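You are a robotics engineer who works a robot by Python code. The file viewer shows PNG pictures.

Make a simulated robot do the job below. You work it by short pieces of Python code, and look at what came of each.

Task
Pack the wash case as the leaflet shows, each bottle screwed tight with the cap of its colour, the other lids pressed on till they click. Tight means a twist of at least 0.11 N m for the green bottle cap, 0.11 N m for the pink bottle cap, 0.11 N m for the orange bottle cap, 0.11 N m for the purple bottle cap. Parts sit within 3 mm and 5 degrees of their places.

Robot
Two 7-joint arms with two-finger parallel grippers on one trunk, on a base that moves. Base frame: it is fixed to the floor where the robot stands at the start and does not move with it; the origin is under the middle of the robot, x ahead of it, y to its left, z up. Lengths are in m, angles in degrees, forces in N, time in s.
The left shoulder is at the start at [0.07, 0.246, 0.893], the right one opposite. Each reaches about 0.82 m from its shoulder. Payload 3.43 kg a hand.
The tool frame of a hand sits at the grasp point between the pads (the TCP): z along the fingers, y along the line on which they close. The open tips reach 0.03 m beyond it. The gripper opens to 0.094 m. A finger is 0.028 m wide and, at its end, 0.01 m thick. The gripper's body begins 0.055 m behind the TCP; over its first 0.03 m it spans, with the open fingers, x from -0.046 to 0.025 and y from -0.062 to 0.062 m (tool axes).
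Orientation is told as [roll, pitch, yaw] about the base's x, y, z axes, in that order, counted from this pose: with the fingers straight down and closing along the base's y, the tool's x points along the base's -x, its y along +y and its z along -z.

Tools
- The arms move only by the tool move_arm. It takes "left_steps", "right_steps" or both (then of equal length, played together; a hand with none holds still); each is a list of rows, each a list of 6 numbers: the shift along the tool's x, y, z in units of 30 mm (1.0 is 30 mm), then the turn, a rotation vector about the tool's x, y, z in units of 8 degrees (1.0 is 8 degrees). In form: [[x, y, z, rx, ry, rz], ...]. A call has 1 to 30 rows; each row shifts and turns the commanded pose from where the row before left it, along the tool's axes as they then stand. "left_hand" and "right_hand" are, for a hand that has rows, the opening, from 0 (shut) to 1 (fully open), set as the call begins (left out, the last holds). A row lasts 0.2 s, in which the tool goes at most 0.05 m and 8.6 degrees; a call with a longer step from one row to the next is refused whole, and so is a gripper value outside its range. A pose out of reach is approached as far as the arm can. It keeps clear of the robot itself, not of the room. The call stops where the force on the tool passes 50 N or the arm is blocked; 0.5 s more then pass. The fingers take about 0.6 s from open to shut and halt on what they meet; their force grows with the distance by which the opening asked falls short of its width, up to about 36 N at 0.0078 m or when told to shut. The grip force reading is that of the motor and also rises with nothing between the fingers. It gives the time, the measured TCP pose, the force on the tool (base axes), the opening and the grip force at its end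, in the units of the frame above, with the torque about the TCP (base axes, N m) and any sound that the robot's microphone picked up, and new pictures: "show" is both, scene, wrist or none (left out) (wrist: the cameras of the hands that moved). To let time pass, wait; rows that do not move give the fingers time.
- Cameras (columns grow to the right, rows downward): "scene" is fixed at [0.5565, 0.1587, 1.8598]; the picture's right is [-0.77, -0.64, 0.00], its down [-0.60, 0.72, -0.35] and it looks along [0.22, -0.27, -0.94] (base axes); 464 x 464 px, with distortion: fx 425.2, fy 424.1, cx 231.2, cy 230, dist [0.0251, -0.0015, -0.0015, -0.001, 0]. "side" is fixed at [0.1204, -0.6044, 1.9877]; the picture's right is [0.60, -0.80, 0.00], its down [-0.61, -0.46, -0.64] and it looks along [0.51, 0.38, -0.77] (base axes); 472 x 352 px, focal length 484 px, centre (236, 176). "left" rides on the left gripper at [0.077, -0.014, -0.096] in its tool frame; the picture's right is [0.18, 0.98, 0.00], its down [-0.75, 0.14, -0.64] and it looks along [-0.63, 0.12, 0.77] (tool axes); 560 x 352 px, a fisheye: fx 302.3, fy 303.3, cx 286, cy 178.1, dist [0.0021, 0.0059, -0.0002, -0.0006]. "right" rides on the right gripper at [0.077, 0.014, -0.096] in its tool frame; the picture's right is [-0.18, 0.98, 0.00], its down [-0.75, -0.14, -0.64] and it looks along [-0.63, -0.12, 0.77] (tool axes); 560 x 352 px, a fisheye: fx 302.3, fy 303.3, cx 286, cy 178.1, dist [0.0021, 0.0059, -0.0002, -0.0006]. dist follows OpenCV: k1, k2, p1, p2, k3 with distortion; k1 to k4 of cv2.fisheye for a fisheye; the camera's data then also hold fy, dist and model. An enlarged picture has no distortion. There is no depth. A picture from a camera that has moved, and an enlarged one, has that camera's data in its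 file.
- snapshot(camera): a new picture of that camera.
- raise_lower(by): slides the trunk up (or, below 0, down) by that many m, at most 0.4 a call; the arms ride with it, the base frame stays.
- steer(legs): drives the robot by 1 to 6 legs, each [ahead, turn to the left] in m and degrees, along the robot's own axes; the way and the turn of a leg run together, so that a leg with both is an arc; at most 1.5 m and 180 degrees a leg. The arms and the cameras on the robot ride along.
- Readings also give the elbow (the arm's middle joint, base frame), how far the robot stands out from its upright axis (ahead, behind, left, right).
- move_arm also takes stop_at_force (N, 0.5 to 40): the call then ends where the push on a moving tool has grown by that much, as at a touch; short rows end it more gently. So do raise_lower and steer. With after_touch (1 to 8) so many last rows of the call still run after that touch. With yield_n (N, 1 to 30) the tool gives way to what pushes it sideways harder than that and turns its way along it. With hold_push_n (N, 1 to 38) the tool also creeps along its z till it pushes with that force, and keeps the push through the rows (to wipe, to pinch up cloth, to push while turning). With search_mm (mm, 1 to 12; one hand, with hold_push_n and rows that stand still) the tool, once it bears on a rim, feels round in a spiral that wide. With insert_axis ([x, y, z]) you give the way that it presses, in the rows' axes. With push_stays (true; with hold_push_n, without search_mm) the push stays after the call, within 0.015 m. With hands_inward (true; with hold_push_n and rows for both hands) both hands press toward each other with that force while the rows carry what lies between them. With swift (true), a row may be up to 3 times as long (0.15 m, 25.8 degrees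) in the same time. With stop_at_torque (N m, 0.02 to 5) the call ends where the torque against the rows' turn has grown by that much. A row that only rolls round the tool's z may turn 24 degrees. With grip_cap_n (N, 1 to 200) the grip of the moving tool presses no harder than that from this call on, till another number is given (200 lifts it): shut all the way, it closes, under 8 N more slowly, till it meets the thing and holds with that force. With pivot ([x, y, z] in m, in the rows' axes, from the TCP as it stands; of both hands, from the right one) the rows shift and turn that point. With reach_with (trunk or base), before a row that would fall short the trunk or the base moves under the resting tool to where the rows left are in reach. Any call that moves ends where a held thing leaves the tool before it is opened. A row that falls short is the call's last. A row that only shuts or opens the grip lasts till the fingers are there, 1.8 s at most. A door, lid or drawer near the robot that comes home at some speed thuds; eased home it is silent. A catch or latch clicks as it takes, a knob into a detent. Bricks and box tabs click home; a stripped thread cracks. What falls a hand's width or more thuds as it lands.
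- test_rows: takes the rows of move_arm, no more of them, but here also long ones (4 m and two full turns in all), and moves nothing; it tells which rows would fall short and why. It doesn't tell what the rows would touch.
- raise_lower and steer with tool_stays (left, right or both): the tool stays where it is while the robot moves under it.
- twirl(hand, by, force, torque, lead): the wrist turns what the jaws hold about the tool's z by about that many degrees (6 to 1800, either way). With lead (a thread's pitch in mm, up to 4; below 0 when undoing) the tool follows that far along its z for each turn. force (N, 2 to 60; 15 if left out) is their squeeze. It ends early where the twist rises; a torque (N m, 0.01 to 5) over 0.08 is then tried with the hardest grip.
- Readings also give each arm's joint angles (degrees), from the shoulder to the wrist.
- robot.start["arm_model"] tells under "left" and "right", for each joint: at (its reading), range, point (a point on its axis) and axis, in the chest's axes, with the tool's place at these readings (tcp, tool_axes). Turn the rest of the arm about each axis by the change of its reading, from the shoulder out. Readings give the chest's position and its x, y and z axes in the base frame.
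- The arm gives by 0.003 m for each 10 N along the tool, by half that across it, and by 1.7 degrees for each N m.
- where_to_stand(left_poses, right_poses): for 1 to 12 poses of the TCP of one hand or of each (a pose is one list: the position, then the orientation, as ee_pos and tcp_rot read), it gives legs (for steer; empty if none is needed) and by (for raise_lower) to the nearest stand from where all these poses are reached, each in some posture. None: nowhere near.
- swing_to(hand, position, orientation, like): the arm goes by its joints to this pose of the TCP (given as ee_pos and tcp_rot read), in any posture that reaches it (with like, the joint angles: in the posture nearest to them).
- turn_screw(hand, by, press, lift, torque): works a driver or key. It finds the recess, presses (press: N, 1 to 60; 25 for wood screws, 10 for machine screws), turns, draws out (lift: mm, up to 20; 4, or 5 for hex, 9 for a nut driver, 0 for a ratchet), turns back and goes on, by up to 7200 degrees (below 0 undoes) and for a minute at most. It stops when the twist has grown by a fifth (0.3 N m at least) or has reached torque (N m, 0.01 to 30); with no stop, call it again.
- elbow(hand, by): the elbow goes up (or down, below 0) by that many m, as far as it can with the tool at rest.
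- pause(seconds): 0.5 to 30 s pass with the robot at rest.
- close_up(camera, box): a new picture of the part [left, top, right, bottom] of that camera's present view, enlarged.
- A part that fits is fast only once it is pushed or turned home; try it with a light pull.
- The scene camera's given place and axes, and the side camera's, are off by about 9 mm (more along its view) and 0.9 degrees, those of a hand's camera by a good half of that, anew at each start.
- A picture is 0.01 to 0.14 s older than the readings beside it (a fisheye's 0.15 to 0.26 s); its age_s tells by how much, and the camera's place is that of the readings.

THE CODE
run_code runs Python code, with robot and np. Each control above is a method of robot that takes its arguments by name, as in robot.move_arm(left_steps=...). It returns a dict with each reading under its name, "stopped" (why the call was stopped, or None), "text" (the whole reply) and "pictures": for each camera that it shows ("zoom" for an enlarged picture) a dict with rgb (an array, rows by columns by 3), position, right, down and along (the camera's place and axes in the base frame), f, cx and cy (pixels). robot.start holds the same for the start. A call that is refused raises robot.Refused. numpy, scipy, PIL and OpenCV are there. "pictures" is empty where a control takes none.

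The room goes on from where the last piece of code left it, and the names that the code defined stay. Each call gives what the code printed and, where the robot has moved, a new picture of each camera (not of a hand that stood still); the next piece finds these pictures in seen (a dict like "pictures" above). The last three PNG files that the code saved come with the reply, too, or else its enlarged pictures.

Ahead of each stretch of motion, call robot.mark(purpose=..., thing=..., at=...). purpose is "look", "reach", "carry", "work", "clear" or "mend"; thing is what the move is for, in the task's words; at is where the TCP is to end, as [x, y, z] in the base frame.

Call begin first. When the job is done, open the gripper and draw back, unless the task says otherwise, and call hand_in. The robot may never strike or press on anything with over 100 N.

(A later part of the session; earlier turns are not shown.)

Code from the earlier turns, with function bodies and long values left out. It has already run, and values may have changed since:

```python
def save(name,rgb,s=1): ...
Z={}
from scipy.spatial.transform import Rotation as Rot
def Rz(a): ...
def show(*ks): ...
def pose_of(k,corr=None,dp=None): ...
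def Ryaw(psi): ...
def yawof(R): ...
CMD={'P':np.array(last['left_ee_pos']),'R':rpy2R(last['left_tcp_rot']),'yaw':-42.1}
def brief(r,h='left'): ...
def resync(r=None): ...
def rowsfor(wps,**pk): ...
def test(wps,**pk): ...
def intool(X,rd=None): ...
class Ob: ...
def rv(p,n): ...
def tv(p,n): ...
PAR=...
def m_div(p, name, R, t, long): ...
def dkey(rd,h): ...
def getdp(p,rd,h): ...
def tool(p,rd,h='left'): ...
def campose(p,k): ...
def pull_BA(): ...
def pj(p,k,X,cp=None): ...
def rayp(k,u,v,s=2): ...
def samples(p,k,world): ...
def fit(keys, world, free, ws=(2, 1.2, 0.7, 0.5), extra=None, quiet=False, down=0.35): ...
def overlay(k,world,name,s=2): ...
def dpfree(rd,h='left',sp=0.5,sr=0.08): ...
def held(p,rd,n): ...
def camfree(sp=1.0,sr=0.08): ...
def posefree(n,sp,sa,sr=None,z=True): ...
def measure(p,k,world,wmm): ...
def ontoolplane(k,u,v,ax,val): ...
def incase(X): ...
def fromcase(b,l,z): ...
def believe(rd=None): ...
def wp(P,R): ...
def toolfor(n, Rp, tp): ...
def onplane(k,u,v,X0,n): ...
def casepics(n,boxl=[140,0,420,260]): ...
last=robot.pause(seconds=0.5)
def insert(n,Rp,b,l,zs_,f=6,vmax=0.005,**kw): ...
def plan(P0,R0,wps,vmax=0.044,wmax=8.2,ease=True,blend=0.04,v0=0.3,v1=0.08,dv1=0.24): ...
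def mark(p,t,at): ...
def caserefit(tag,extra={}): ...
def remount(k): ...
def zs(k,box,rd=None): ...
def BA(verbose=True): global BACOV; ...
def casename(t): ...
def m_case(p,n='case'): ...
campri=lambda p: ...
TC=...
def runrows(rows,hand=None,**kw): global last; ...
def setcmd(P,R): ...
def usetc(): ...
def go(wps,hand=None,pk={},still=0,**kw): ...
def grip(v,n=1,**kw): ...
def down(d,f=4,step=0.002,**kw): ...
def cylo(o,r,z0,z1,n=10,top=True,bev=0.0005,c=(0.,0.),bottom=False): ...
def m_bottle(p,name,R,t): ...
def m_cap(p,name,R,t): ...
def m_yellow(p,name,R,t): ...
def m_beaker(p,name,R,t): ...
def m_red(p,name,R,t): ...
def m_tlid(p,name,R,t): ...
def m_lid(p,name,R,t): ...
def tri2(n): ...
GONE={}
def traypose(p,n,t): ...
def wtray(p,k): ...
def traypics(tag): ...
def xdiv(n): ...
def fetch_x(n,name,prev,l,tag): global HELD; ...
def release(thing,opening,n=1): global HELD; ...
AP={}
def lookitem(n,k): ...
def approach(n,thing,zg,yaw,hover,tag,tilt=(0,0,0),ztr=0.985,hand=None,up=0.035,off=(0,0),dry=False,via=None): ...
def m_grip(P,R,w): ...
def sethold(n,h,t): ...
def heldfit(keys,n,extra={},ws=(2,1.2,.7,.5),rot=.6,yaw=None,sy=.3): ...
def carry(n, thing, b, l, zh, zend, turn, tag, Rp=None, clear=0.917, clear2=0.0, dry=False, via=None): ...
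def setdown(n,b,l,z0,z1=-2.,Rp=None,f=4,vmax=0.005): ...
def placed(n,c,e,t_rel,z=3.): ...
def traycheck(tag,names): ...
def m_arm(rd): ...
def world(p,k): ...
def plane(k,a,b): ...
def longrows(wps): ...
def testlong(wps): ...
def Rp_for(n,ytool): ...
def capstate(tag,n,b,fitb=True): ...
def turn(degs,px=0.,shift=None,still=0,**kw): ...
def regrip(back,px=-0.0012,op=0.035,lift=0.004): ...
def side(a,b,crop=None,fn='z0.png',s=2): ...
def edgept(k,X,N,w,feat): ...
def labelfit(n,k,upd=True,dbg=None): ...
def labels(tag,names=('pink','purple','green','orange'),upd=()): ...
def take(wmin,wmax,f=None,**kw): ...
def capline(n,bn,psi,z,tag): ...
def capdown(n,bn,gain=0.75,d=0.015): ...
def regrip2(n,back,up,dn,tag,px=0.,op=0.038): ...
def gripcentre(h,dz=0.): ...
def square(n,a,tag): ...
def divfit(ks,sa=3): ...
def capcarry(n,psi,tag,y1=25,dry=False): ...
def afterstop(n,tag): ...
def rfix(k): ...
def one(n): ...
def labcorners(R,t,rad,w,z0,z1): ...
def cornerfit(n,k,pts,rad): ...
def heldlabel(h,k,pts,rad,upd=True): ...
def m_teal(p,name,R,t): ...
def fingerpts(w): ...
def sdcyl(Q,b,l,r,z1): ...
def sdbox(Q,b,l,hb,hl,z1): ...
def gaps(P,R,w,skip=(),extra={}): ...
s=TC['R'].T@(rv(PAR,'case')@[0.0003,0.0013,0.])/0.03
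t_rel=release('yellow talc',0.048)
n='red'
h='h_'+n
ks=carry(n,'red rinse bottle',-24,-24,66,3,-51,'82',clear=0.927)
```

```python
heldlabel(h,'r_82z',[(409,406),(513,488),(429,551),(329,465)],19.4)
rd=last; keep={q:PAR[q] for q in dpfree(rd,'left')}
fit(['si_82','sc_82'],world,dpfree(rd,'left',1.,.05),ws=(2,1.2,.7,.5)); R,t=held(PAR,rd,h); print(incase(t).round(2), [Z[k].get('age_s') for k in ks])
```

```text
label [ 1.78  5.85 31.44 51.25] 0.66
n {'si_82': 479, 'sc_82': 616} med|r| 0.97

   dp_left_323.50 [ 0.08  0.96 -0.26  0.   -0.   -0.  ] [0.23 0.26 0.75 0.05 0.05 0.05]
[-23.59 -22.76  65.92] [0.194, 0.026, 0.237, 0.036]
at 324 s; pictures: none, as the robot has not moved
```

```python
PAR[h+'.rx']=0.1
c,e=setdown(n,-24,-24,66,z1=-2,f=3)
ks=casepics('83'); rfix(ks[2]); R,t=heldfit(ks,h,yaw=.01,rot=.3); overlay(ks[0],world,'z0.png'); overlay(ks[2],world,'z1.png')
```

```text
t 327.3 stop stopped in row 16 (left hand): the force on the tool changed by as much as was asked; the commanded pose now lies on the row's line, as far along as the tool got | pos [0.6786, -0.3789, 0.9095] rot [-0.1, 12.4, -83.0] F [-0.2, 0.9, 0.3] M [0.05, 0.01, -0.04] w 0.0223 g 35.5 
   q [111.8, -12.5, 11.6, 57.9, 9.5, -77.3, 3.8] elbow [0.5489, -0.1647, 1.2678] chest [0.1745, -0.0669, 1.1924]
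   >> left joints allow a turn about the tool's z of: [200.0, -90.0]
   >> stopped in row 16 (left hand): the force on the tool changed by as much as was asked; the commanded pose now lies on the row's line, as far along as the tool got
   vs TC mm [ 0.1 -1.3  3.6] deg [ 0.11  0.13 -0.29]
   vs aim mm [-0.  -2.6  4.2]
   part in case [-24.8 -26.6   2.2] [179.6   0.2  -0. ]
n {'l_83': 266, 'si_83': 347, 'r_83': 479, 'sc_83': 500} med|r| 0.89
h_red.x=-15.72(0.31)  h_red.z=-104.20(0.39)  h_red.y=-0.14(0.22)  h_red.a=92.63(0.01)  h_red.rx=0.18(0.23)  h_red.ry=12.45(0.24)
   dp_left_327.30 [-0.2   2.05  0.48  0.06  0.   -0.01] [0.15 0.12 0.24 0.1  0.11 0.08]
   dp_right_327.30 [-0.55  0.48  0.26  0.07  0.02  0.12] [0.35 0.36 0.38 0.05 0.05 0.04]
held in case [-24.49 -24.39   2.76] rot [179.59   0.28   0.02]
at 327 s; pictures: scene, left, side, z0.png, z1.png
```

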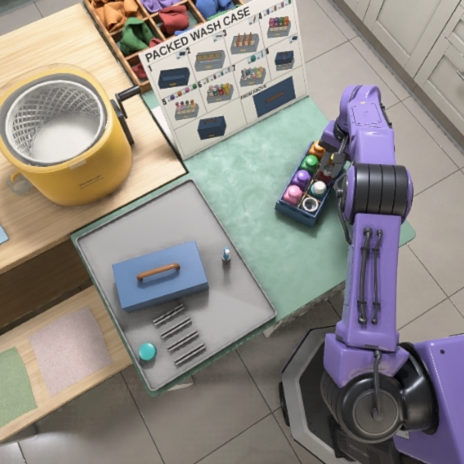

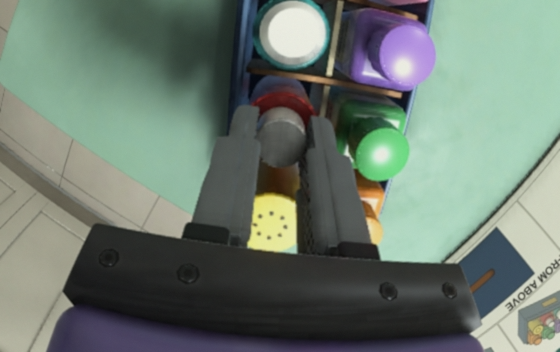

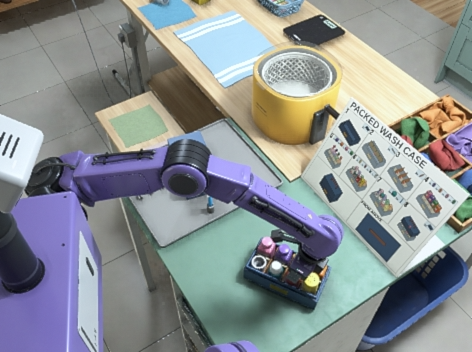

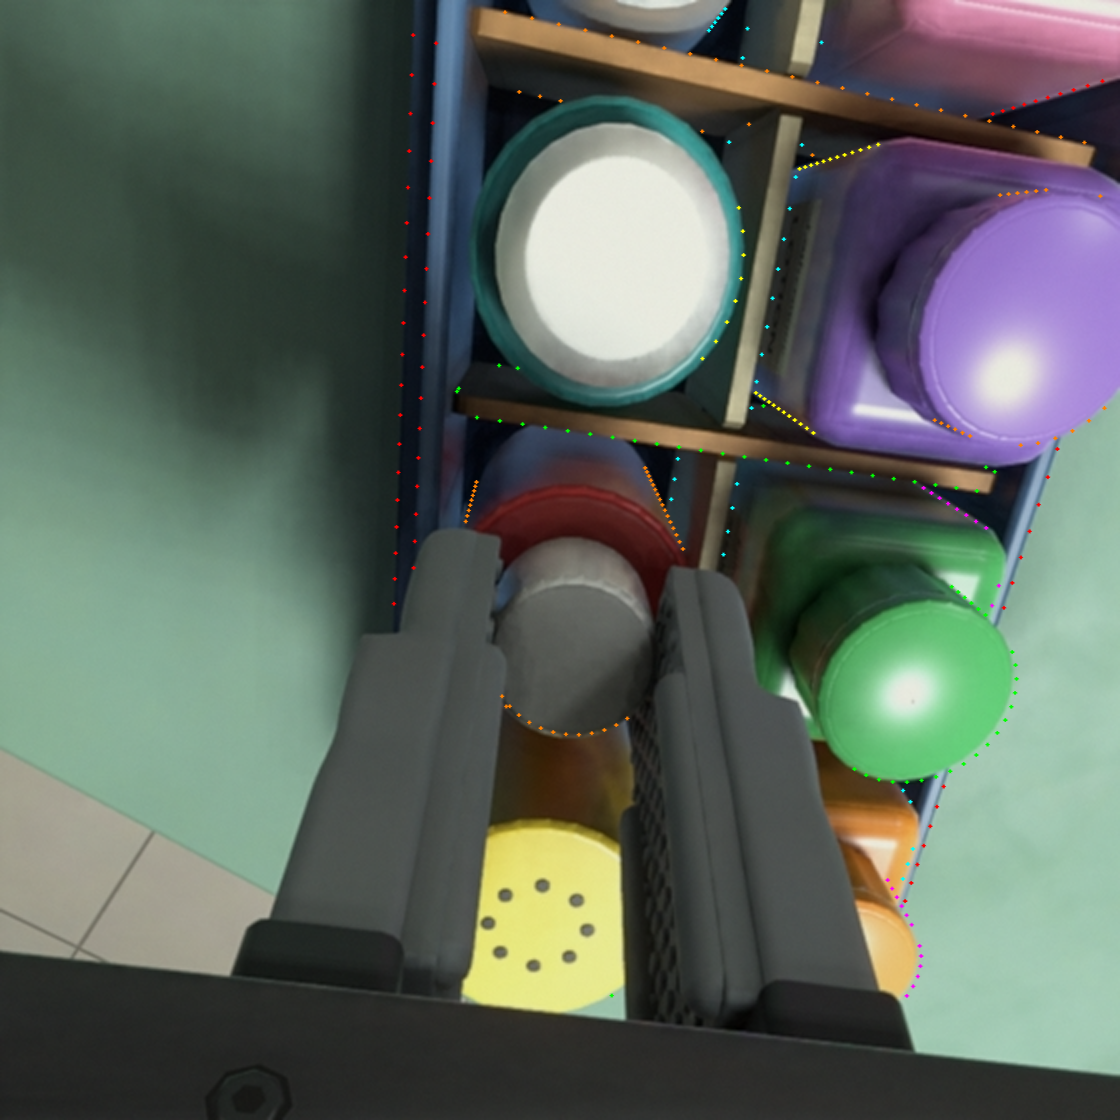

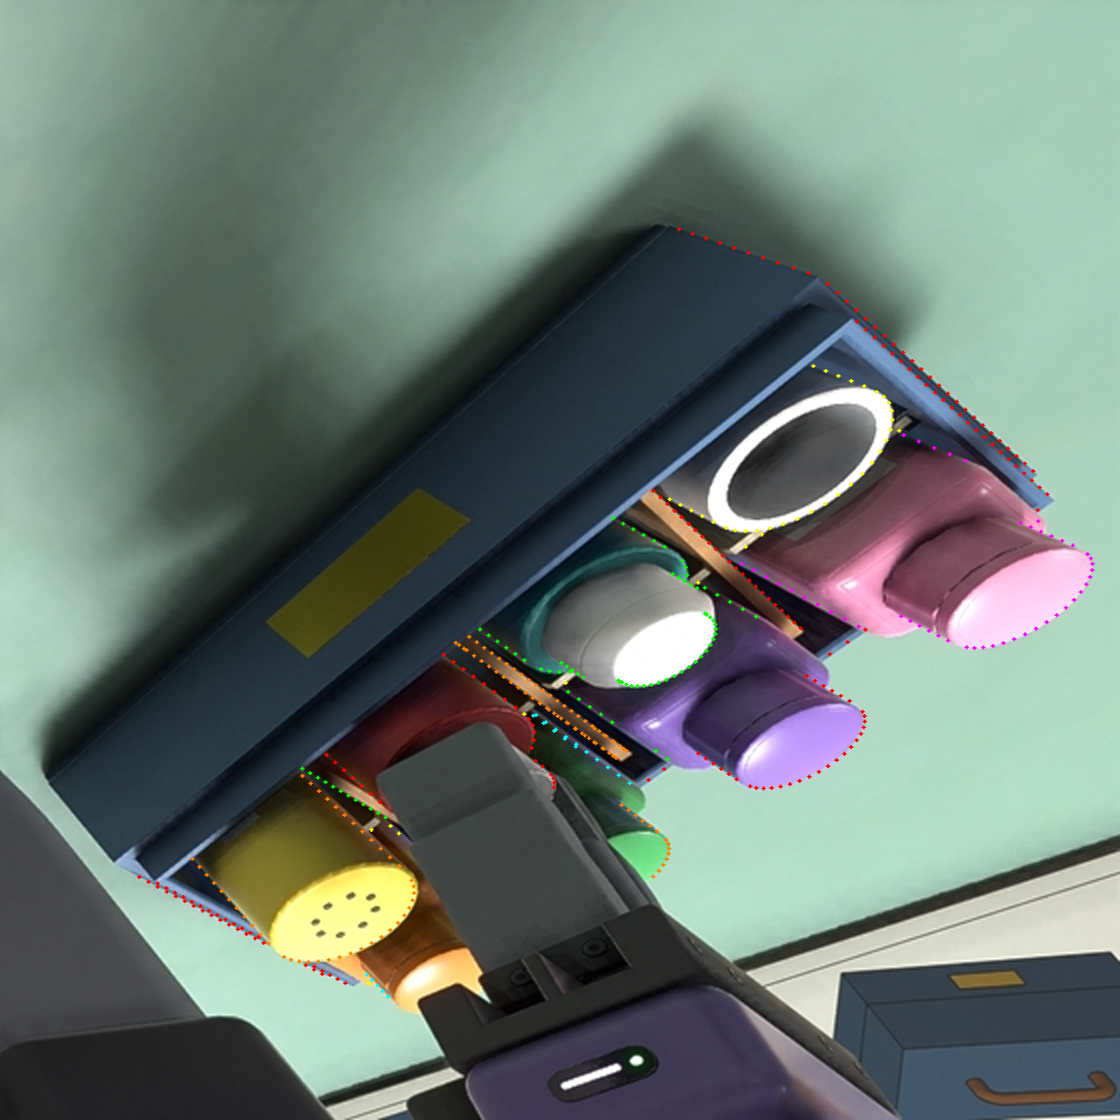

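```python
c=incase(t); t_rel=release('red rinse bottle',0.032); placed('red',c,[179.6],t_rel)
traycheck('84',[])
approach('teal_lid','teal lid',0.0135,-35,0.024,'85',ztr=0.985,up=0.04,dry=True)
```

```text
t 328.1 stop None | pos [0.6783, -0.3789, 0.9095] rot [0.0, 12.3, -82.9] F [0.1, 1.0, -0.4] M [0.02, -0.03, -0.01] w 0.0319 g 0.1 
   q [111.9, -12.6, 11.6, 58.0, 9.4, -77.1, 3.7] elbow [0.5489, -0.1647, 1.2678] chest [0.1743, -0.0667, 1.1924]
   >> left joints allow a turn about the tool's z of: [200.0, -90.0]
   vs TC mm [-0.3  0.   0. ] deg [ 0.01  0.   -0.16]
22 rows: every row is in reach
at 328 s; pictures: scene, left, side, z2.png
```

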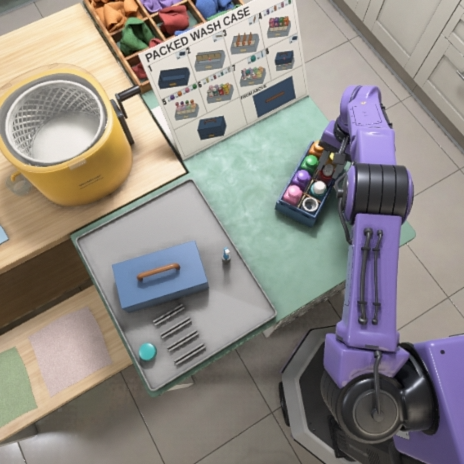

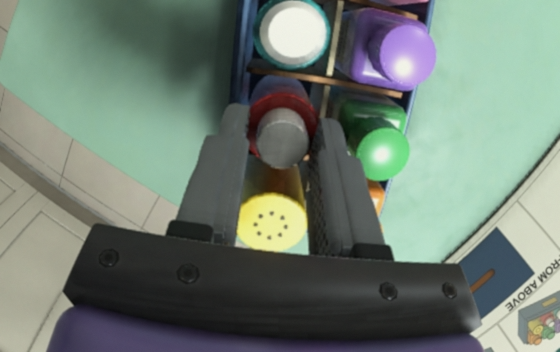

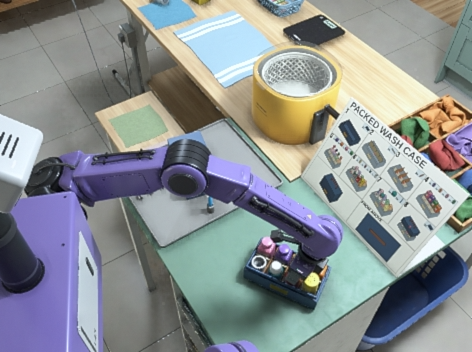

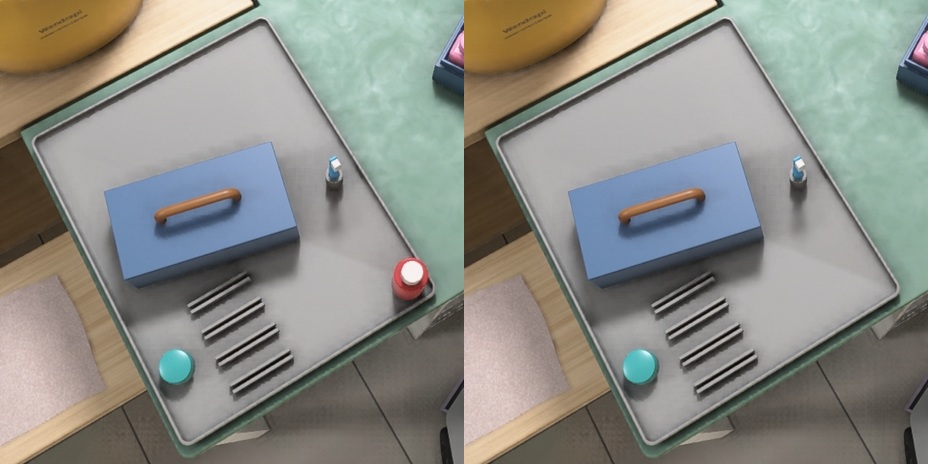

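```python
approach('teal_lid','teal lid',0.0135,-35,0.024,'85',ztr=0.985,up=0.04)
rfix('r_85a'); caserefit('85a',{'c_red.x':(None,1),'c_red.y':(None,1),'c_teal.x':(None,1),'c_teal.y':(None,1)}); zs('l_85z',[225,55,345,175]); save('z1.png',Z['l_85z']['rgb'],2); overlay('sc_85a',world,'z2.png')
```

```text
t 333.0 stop None | pos [0.7426, 0.2489, 0.8717] rot [-0.1, 0.3, -35.2] F [1.1, 0.0, 0.2] M [0.0, 0.02, 0.03] w 0.0319 g 0.1 
   q [149.9, 41.6, -58.6, 108.3, 25.4, -27.4, -70.0] elbow [0.6162, 0.1493, 1.3608] chest [0.1744, -0.0665, 1.1929]
   >> left joints allow a turn about the tool's z of: [130.0, -270.0]
   vs TC mm [ 1.   1.3 -1.1] deg [ 0.09  0.3  -0.2 ]
   vs aim mm [ 1.   1.3 -1.1]
n {'l_85': 27} med|r| 0.42
t_teal_lid.x=744.09(0.35)  t_teal_lid.y=246.09(0.25)
   dp_left_333.00 [-0.    0.   -0.01  0.    0.   -0.  ] [0.01 0.01 0.47 0.01 0.01 0.01]
   moved by [ 0.1323 -0.6964]
n {'sc_85a': 779, 'si_85a': 611, 'r_85a': 573} med|r| 0.84
case.x=697.32(0.04)  case.y=-341.48(0.05)  case.a=10.10(0.03)  c_red.x=-23.82(0.13)  c_red.y=-25.15(0.11)  c_teal.x=-24.27(0.13)  c_teal.y=23.96(0.15)
   dp_right_333.00 [-0.37  0.39  0.18  0.03 -0.    0.11] [0.33 0.36 0.38 0.05 0.05 0.04]
at 333 s; pictures: scene, left, side, z0.png, z1.png, z2.png
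```

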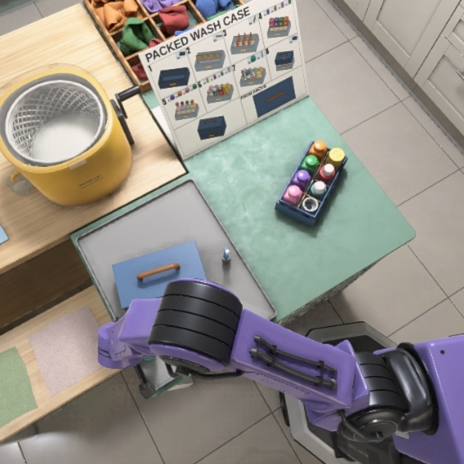

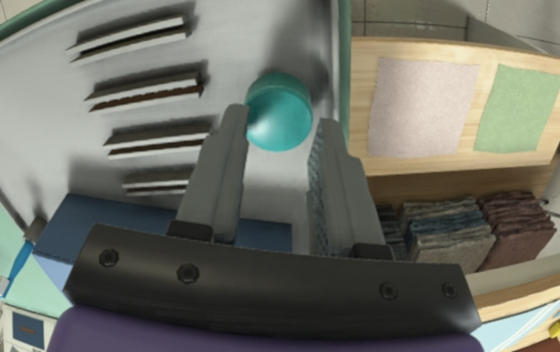

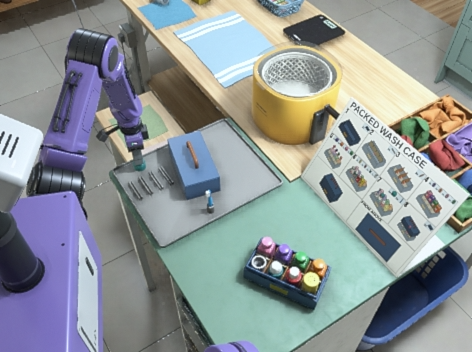

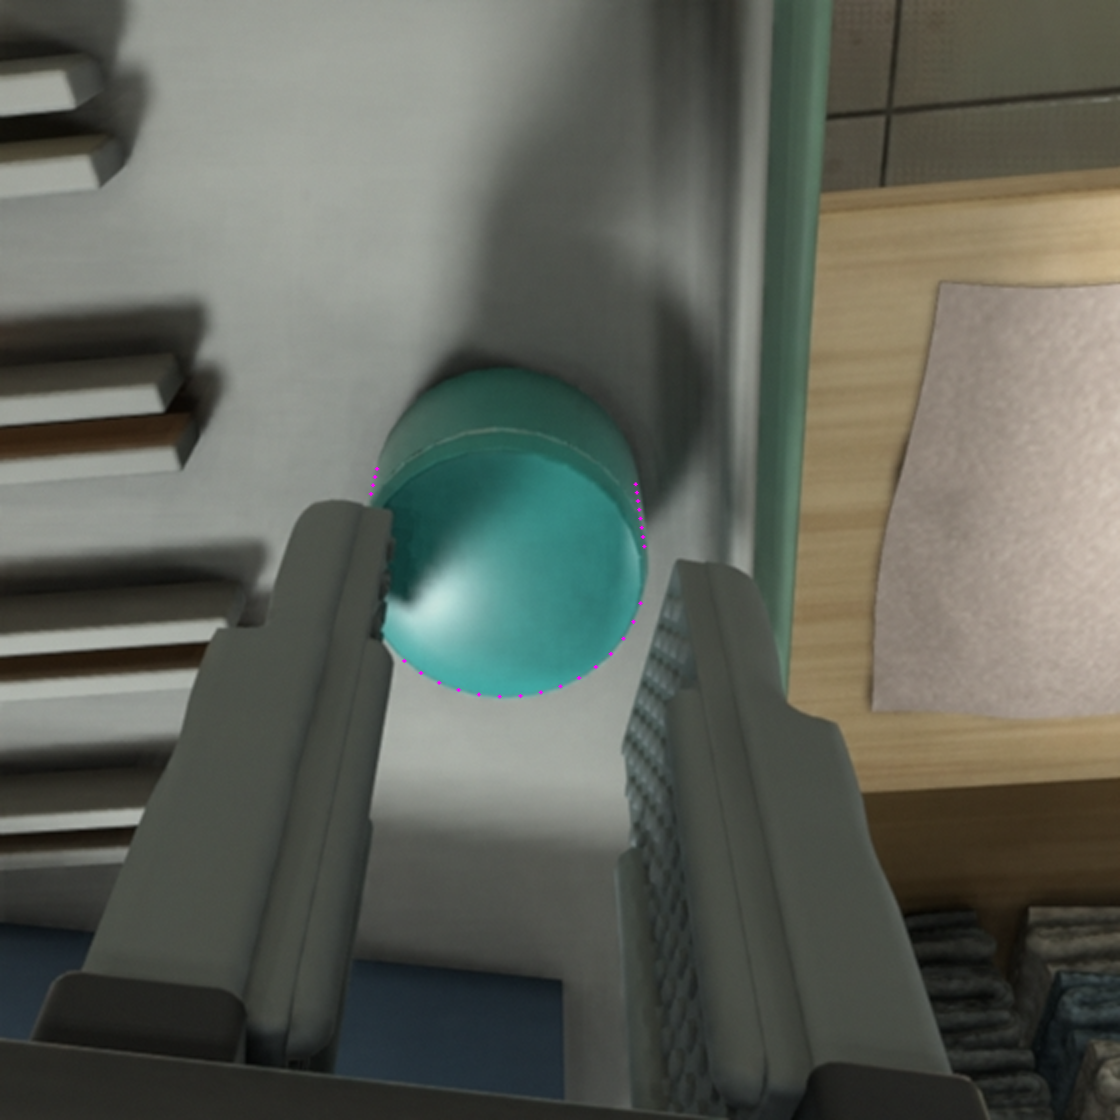

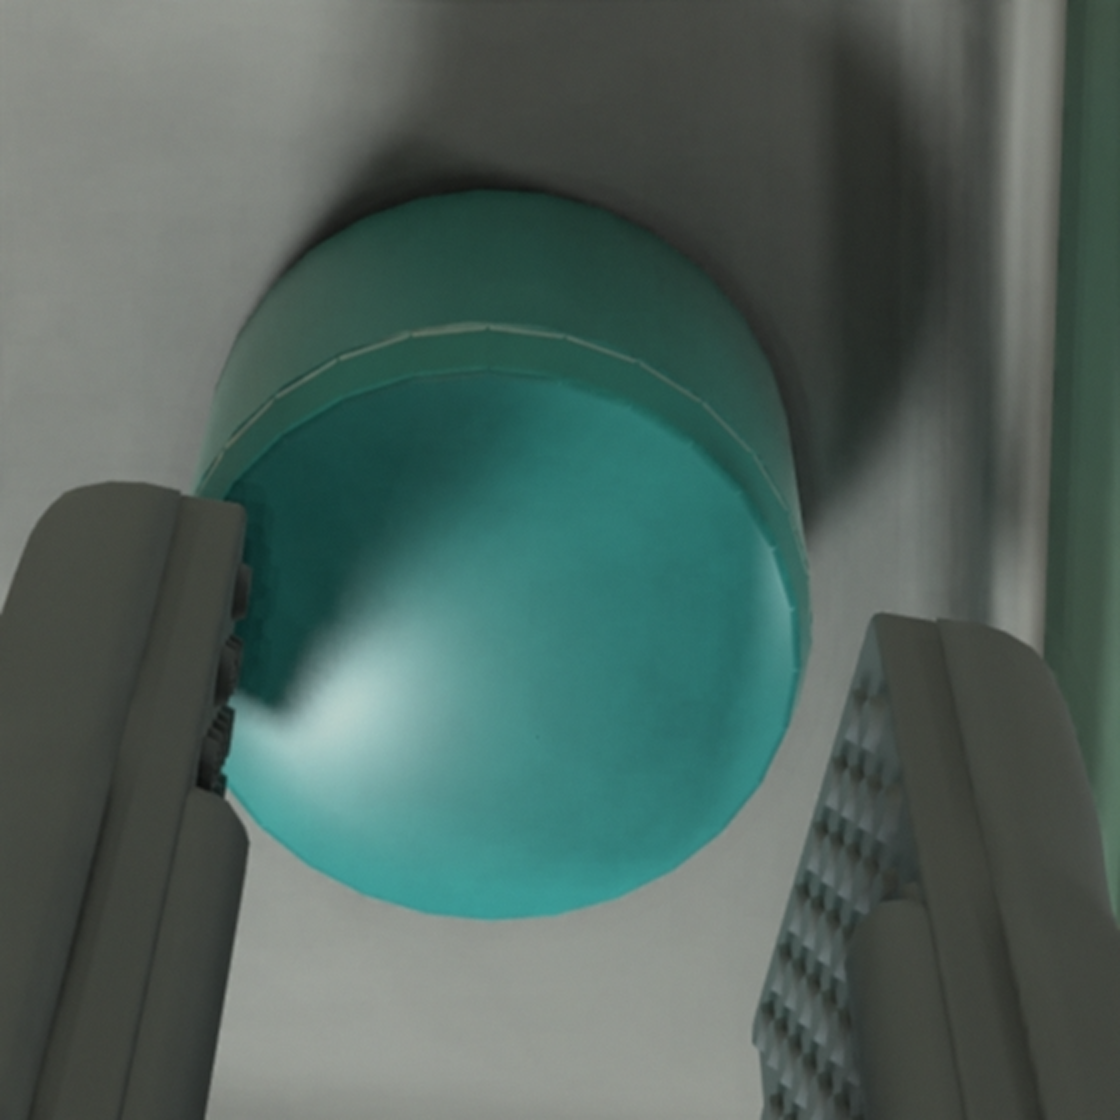

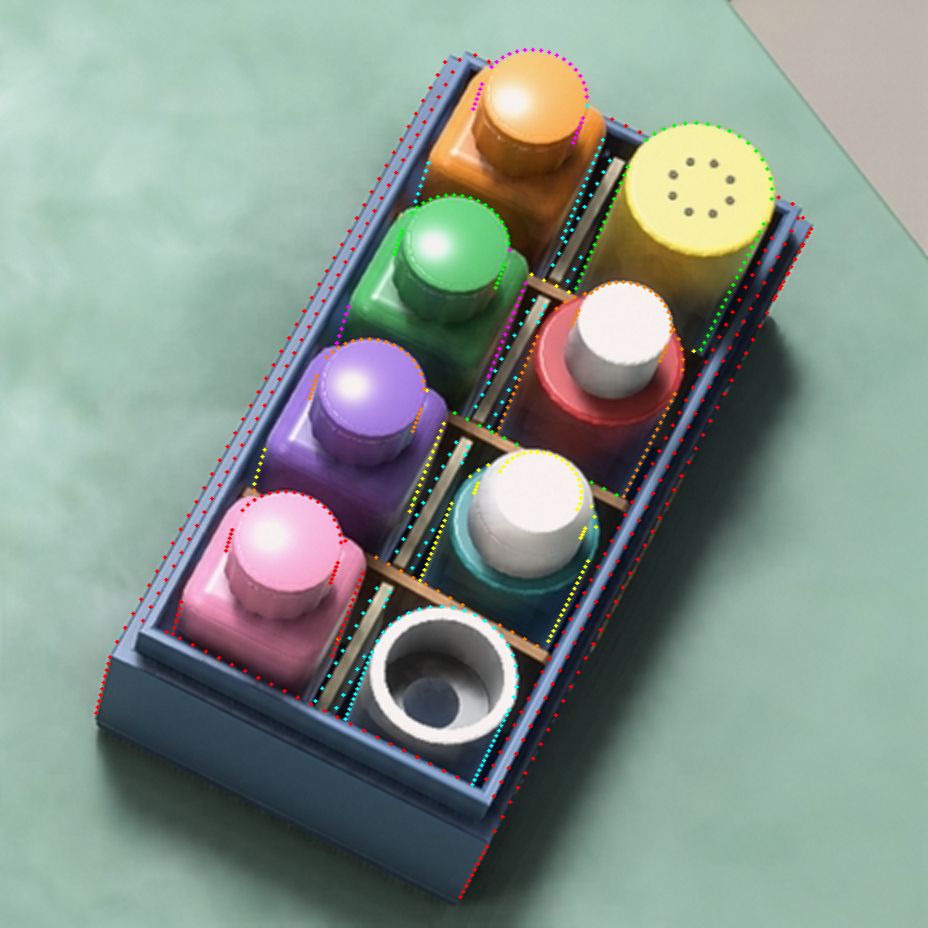

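```python
def take(wmin,wmax,f=None,hand=None,**kw):
    n=AP['n']; believe(); R,X=traypose(PAR,n,last['time']); Rt=Ryaw(AP['yaw'])@Rot.from_rotvec(np.radians(AP['tilt'])).as_matrix()
    G=X+[0,0,AP['zg']]-Rt@[AP['off'][0],AP['off'][1],0.03]; d=CMD['P'][2]-G[2]
    r=go([(G+[0,0,d*0.55],AP['yaw'],AP['tilt']),(G,AP['yaw'],AP['tilt'])],hand=hand,pk=dict(vmax=0.014 if f is None else 0.005,v1=0.2 if f is None else .6,dv1=0.4),**({} if f is None else dict(stop_at_force=f))); assert r['stopped'] is None
    r=grip(0,**kw); assert wmin<r['left_width']<wmax; GONE[n]=r['time']-0.05; sethold(n,'h_'+n,r['time']-0.1)
AP['zg']=0.0133
take(0.034,0.040,f=3,hand=0.051/0.094); n='teal_lid'; h='h_'+n
zs('l_86z',[225,60,345,190]); show('l_86z')
carry(n,'teal lid',-24.3,24.1,90,63,0,'87',Rp=Rp_for(n,-35),clear=0.927,dry=True)
```

```text
t 334.9 stop None | pos [0.7401, 0.2464, 0.8501] rot [0.0, -0.2, -35.0] F [-0.4, 0.7, 0.2] M [0.06, 0.02, -0.01] w 0.0507 g 0.1 
   q [147.9, 44.9, -56.3, 107.3, 24.5, -23.9, -70.7] elbow [0.6252, 0.1594, 1.3418] chest [0.1745, -0.0663, 1.1929]
   >> left joints allow a turn about the tool's z of: [140.0, -270.0]
   vs TC mm [-1.   0.4  0.7] deg [-0.04  0.09 -0.17]
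   vs aim mm [-1.6 -0.5  1.5]
t 335.8 stop None | pos [0.7402, 0.2463, 0.8498] rot [0.0, -0.2, -35.0] F [-0.2, -0.4, 0.1] M [0.01, -0.02, -0.03] w 0.0368 g 35.7 
   q [147.9, 45.0, -56.3, 107.2, 24.5, -23.9, -70.7] elbow [0.6252, 0.1594, 1.3418] chest [0.1744, -0.0665, 1.1928]
   >> left joints allow a turn about the tool's z of: [140.0, -270.0]
   vs TC mm [-0.6  0.2  0.2] deg [-0.03  0.08 -0.14]
in hand [ -0.7  -1.3 -44.5] [   0.    -0.2 -144.9]
hover (array([ 0.6684, -0.3215,  0.9365]), np.float64(-34.999835692755305), array([ 0. , -0.2,  0. ]))
21 rows: every row is in reach
at 336 s; pictures: scene, left, side, z0.png
```

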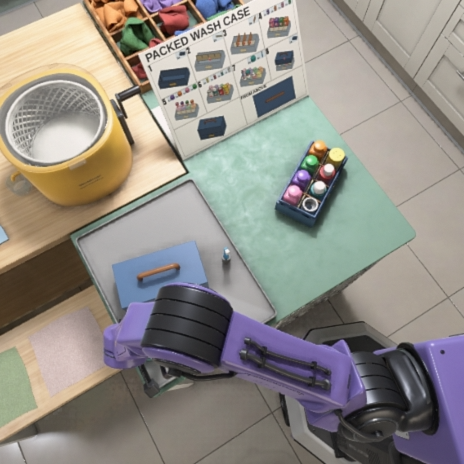

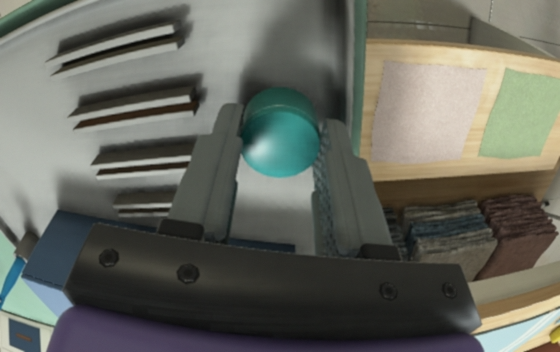

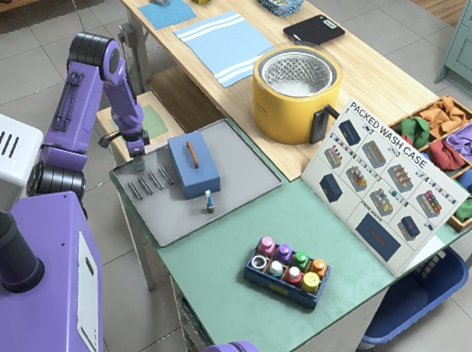

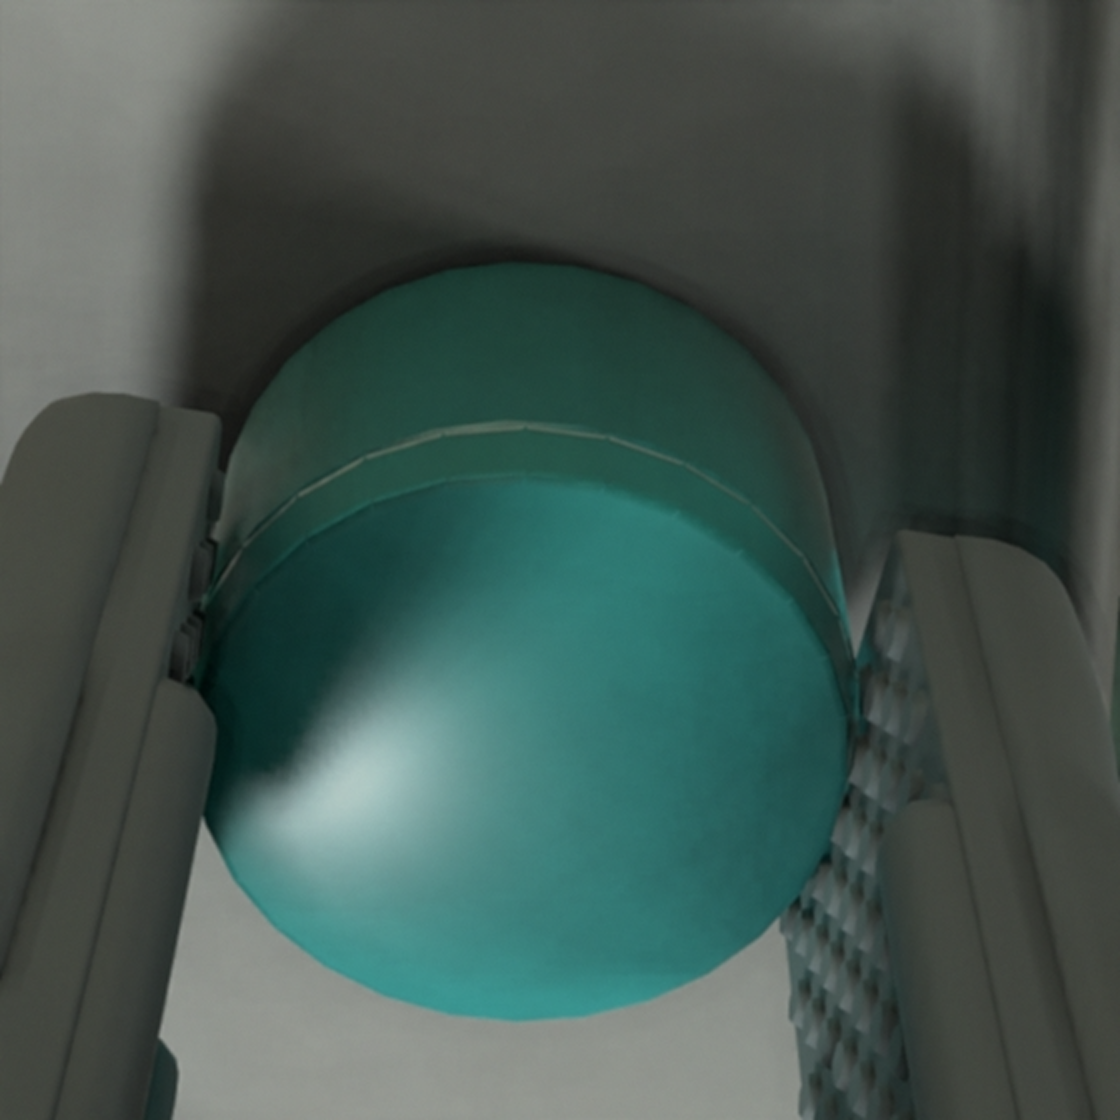

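```python
ks=carry(n,'teal lid',-24.3,24.1,90,63,0,'87',Rp=Rp_for(n,-35),clear=0.927)
rfix(ks[2]); R,t=heldfit(ks,h,yaw=.01,rot=.5); overlay(ks[0],world,'z0.png'); overlay(ks[2],world,'z1.png'); print(PAR['c_teal.x'],PAR['c_teal.y'])
```

```text
hover (array([ 0.6684, -0.3215,  0.9365]), np.float64(-34.999835692755305), array([ 0. , -0.2,  0. ]))
t 340.7 stop None | pos [0.6675, -0.3208, 0.9358] rot [0.1, -0.2, -35.0] F [-1.0, 0.2, 0.4] M [-0.01, -0.03, 0.0] w 0.0368 g 36.6 
   q [132.4, -12.3, 6.0, 91.0, 18.0, -47.1, 28.3] elbow [0.514, -0.1334, 1.3609] chest [0.1743, -0.0666, 1.1924]
   >> left joints allow a turn about the tool's z of: [260.0, -30.0]
   vs TC mm [-0.9  0.7 -0.7] deg [ 0.08 -0.06  0.  ]
   vs aim mm [-0.9  0.7 -0.7]
n {'l_87': 381, 'si_87': 450, 'r_87': 488, 'sc_87': 409} med|r| 0.8
h_teal_lid.x=-0.65(0.29)  h_teal_lid.z=-43.95(0.33)  h_teal_lid.y=-0.02(0.20)  h_teal_lid.a=-144.85(0.01)  h_teal_lid.rx=0.02(0.47)  h_teal_lid.ry=-0.16(0.49)
   dp_left_340.70 [ 0.6   0.93  0.64 -0.01 -0.04  0.04] [0.17 0.13 0.14 0.07 0.1  0.06]
   dp_right_340.70 [-0.43  0.27  0.16  0.02  0.01  0.1 ] [0.33 0.36 0.38 0.05 0.05 0.04]
held in case [-24.31  25.89  90.42] rot [-9.91 -0.13  0.02]
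-24.274048782744067 23.96422955501475
at 341 s; pictures: scene, left, side, z0.png, z1.png
```

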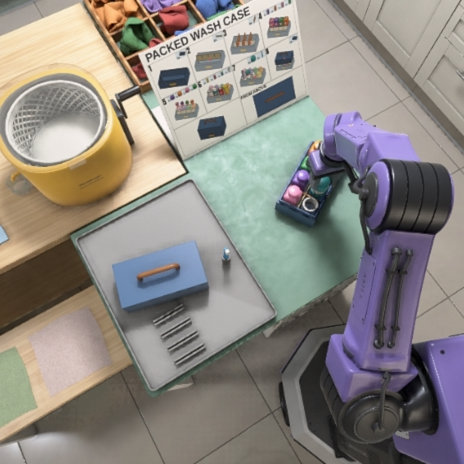

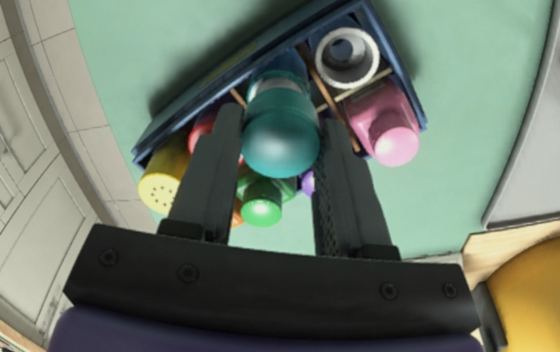

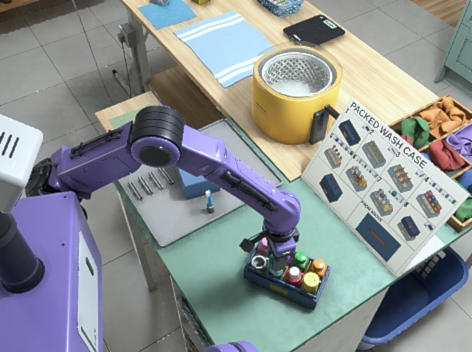

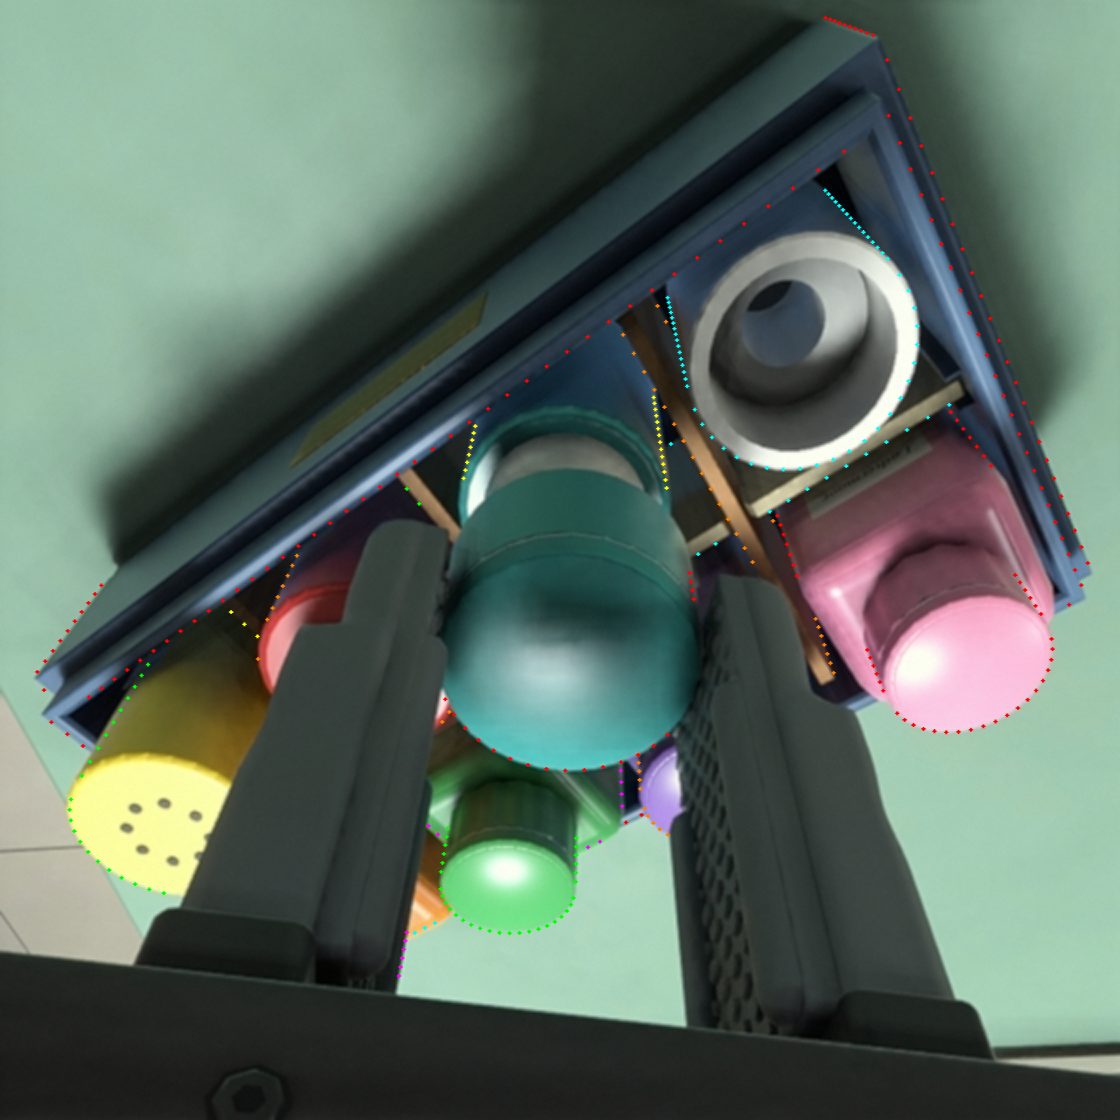

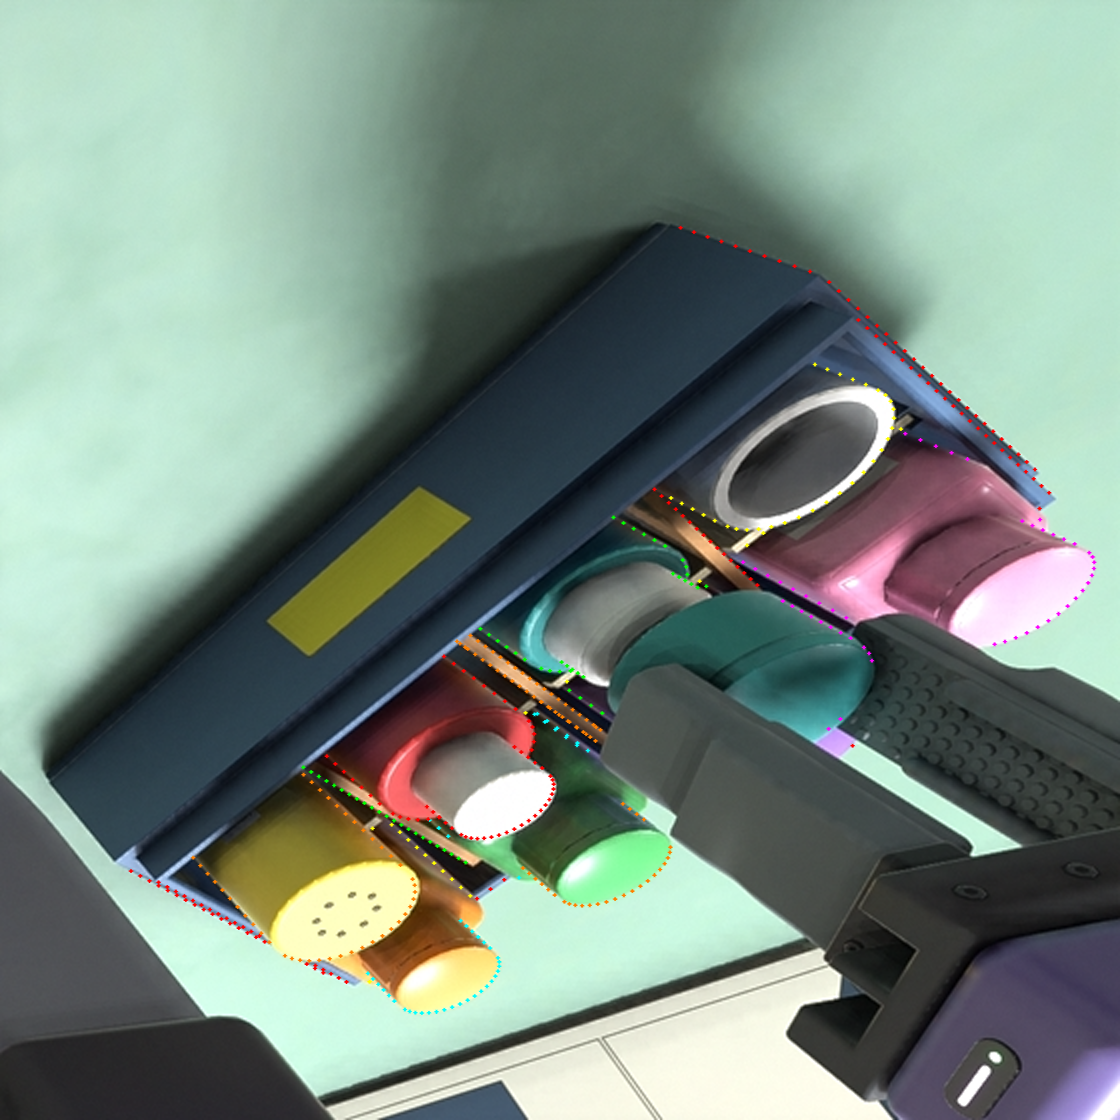

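```python
zs('l_87k',[310,20,385,95]); PAR[h+'.rx']=0.; PAR[h+'.ry']=-0.1
Rp=Rp_for(n,-35); believe()
r=insert(h,Rp,-24.3,24.4,(87,76,60),f=4,vmax=0.004)
ks=casepics('88'); rfix(ks[2]); R,t=heldfit(ks,h,yaw=.01,rot=.4,extra={'c_teal.x':(None,1),'c_teal.y':(None,1)}); zs('r_88z',[505,135,550,180]); overlay(ks[0],world,'z0.png'); save('z1.png',Z['r_88z']['rgb'],2)
```

```text
t 343.2 stop stopped in row 10 (left hand): the force on the tool changed by as much as was asked; the commanded pose now lies on the row's line, as far along as the tool got | pos [0.6709, -0.3229, 0.9113] rot [0.1, -0.2, -35.0] F [0.5, 0.3, 1.4] M [0.03, 0.03, 0.02] w 0.0368 g 36.1 
   q [128.3, -12.7, 5.3, 88.8, 17.3, -44.8, 27.8] elbow [0.5237, -0.1378, 1.3481] chest [0.1743, -0.0667, 1.1924]
   >> left joints allow a turn about the tool's z of: [250.0, -40.0]
   >> stopped in row 10 (left hand): the force on the tool changed by as much as was asked; the commanded pose now lies on the row's line, as far along as the tool got
   vs TC mm [ 2.4 -0.2  5.1] deg [ 0.09 -0.23  0.04]
   vs aim mm [ 2.4 -1.6  5.3]
n {'l_88': 305, 'si_88': 392, 'r_88': 400, 'sc_88': 371} med|r| 0.79
h_teal_lid.x=-0.07(0.35)  h_teal_lid.z=-43.38(0.41)  h_teal_lid.y=-0.10(0.22)  h_teal_lid.a=-144.85(0.01)  h_teal_lid.rx=0.04(0.39)  h_teal_lid.ry=-0.06(0.40)  c_teal.x=-24.76(0.16)  c_teal.y=23.87(0.19)
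   dp_left_343.20 [-1.19  0.55 -0.48 -0.01  0.01 -0.03] [0.15 0.11 0.2  0.09 0.1  0.06]
   dp_right_343.20 [-0.5   0.37  0.18  0.04  0.01  0.11] [0.34 0.37 0.38 0.05 0.05 0.05]
held in case [-23.56  23.63  65.36] rot [-9.98 -0.13 -0.07]
at 343 s; pictures: scene, left, side, z0.png, z1.png
```

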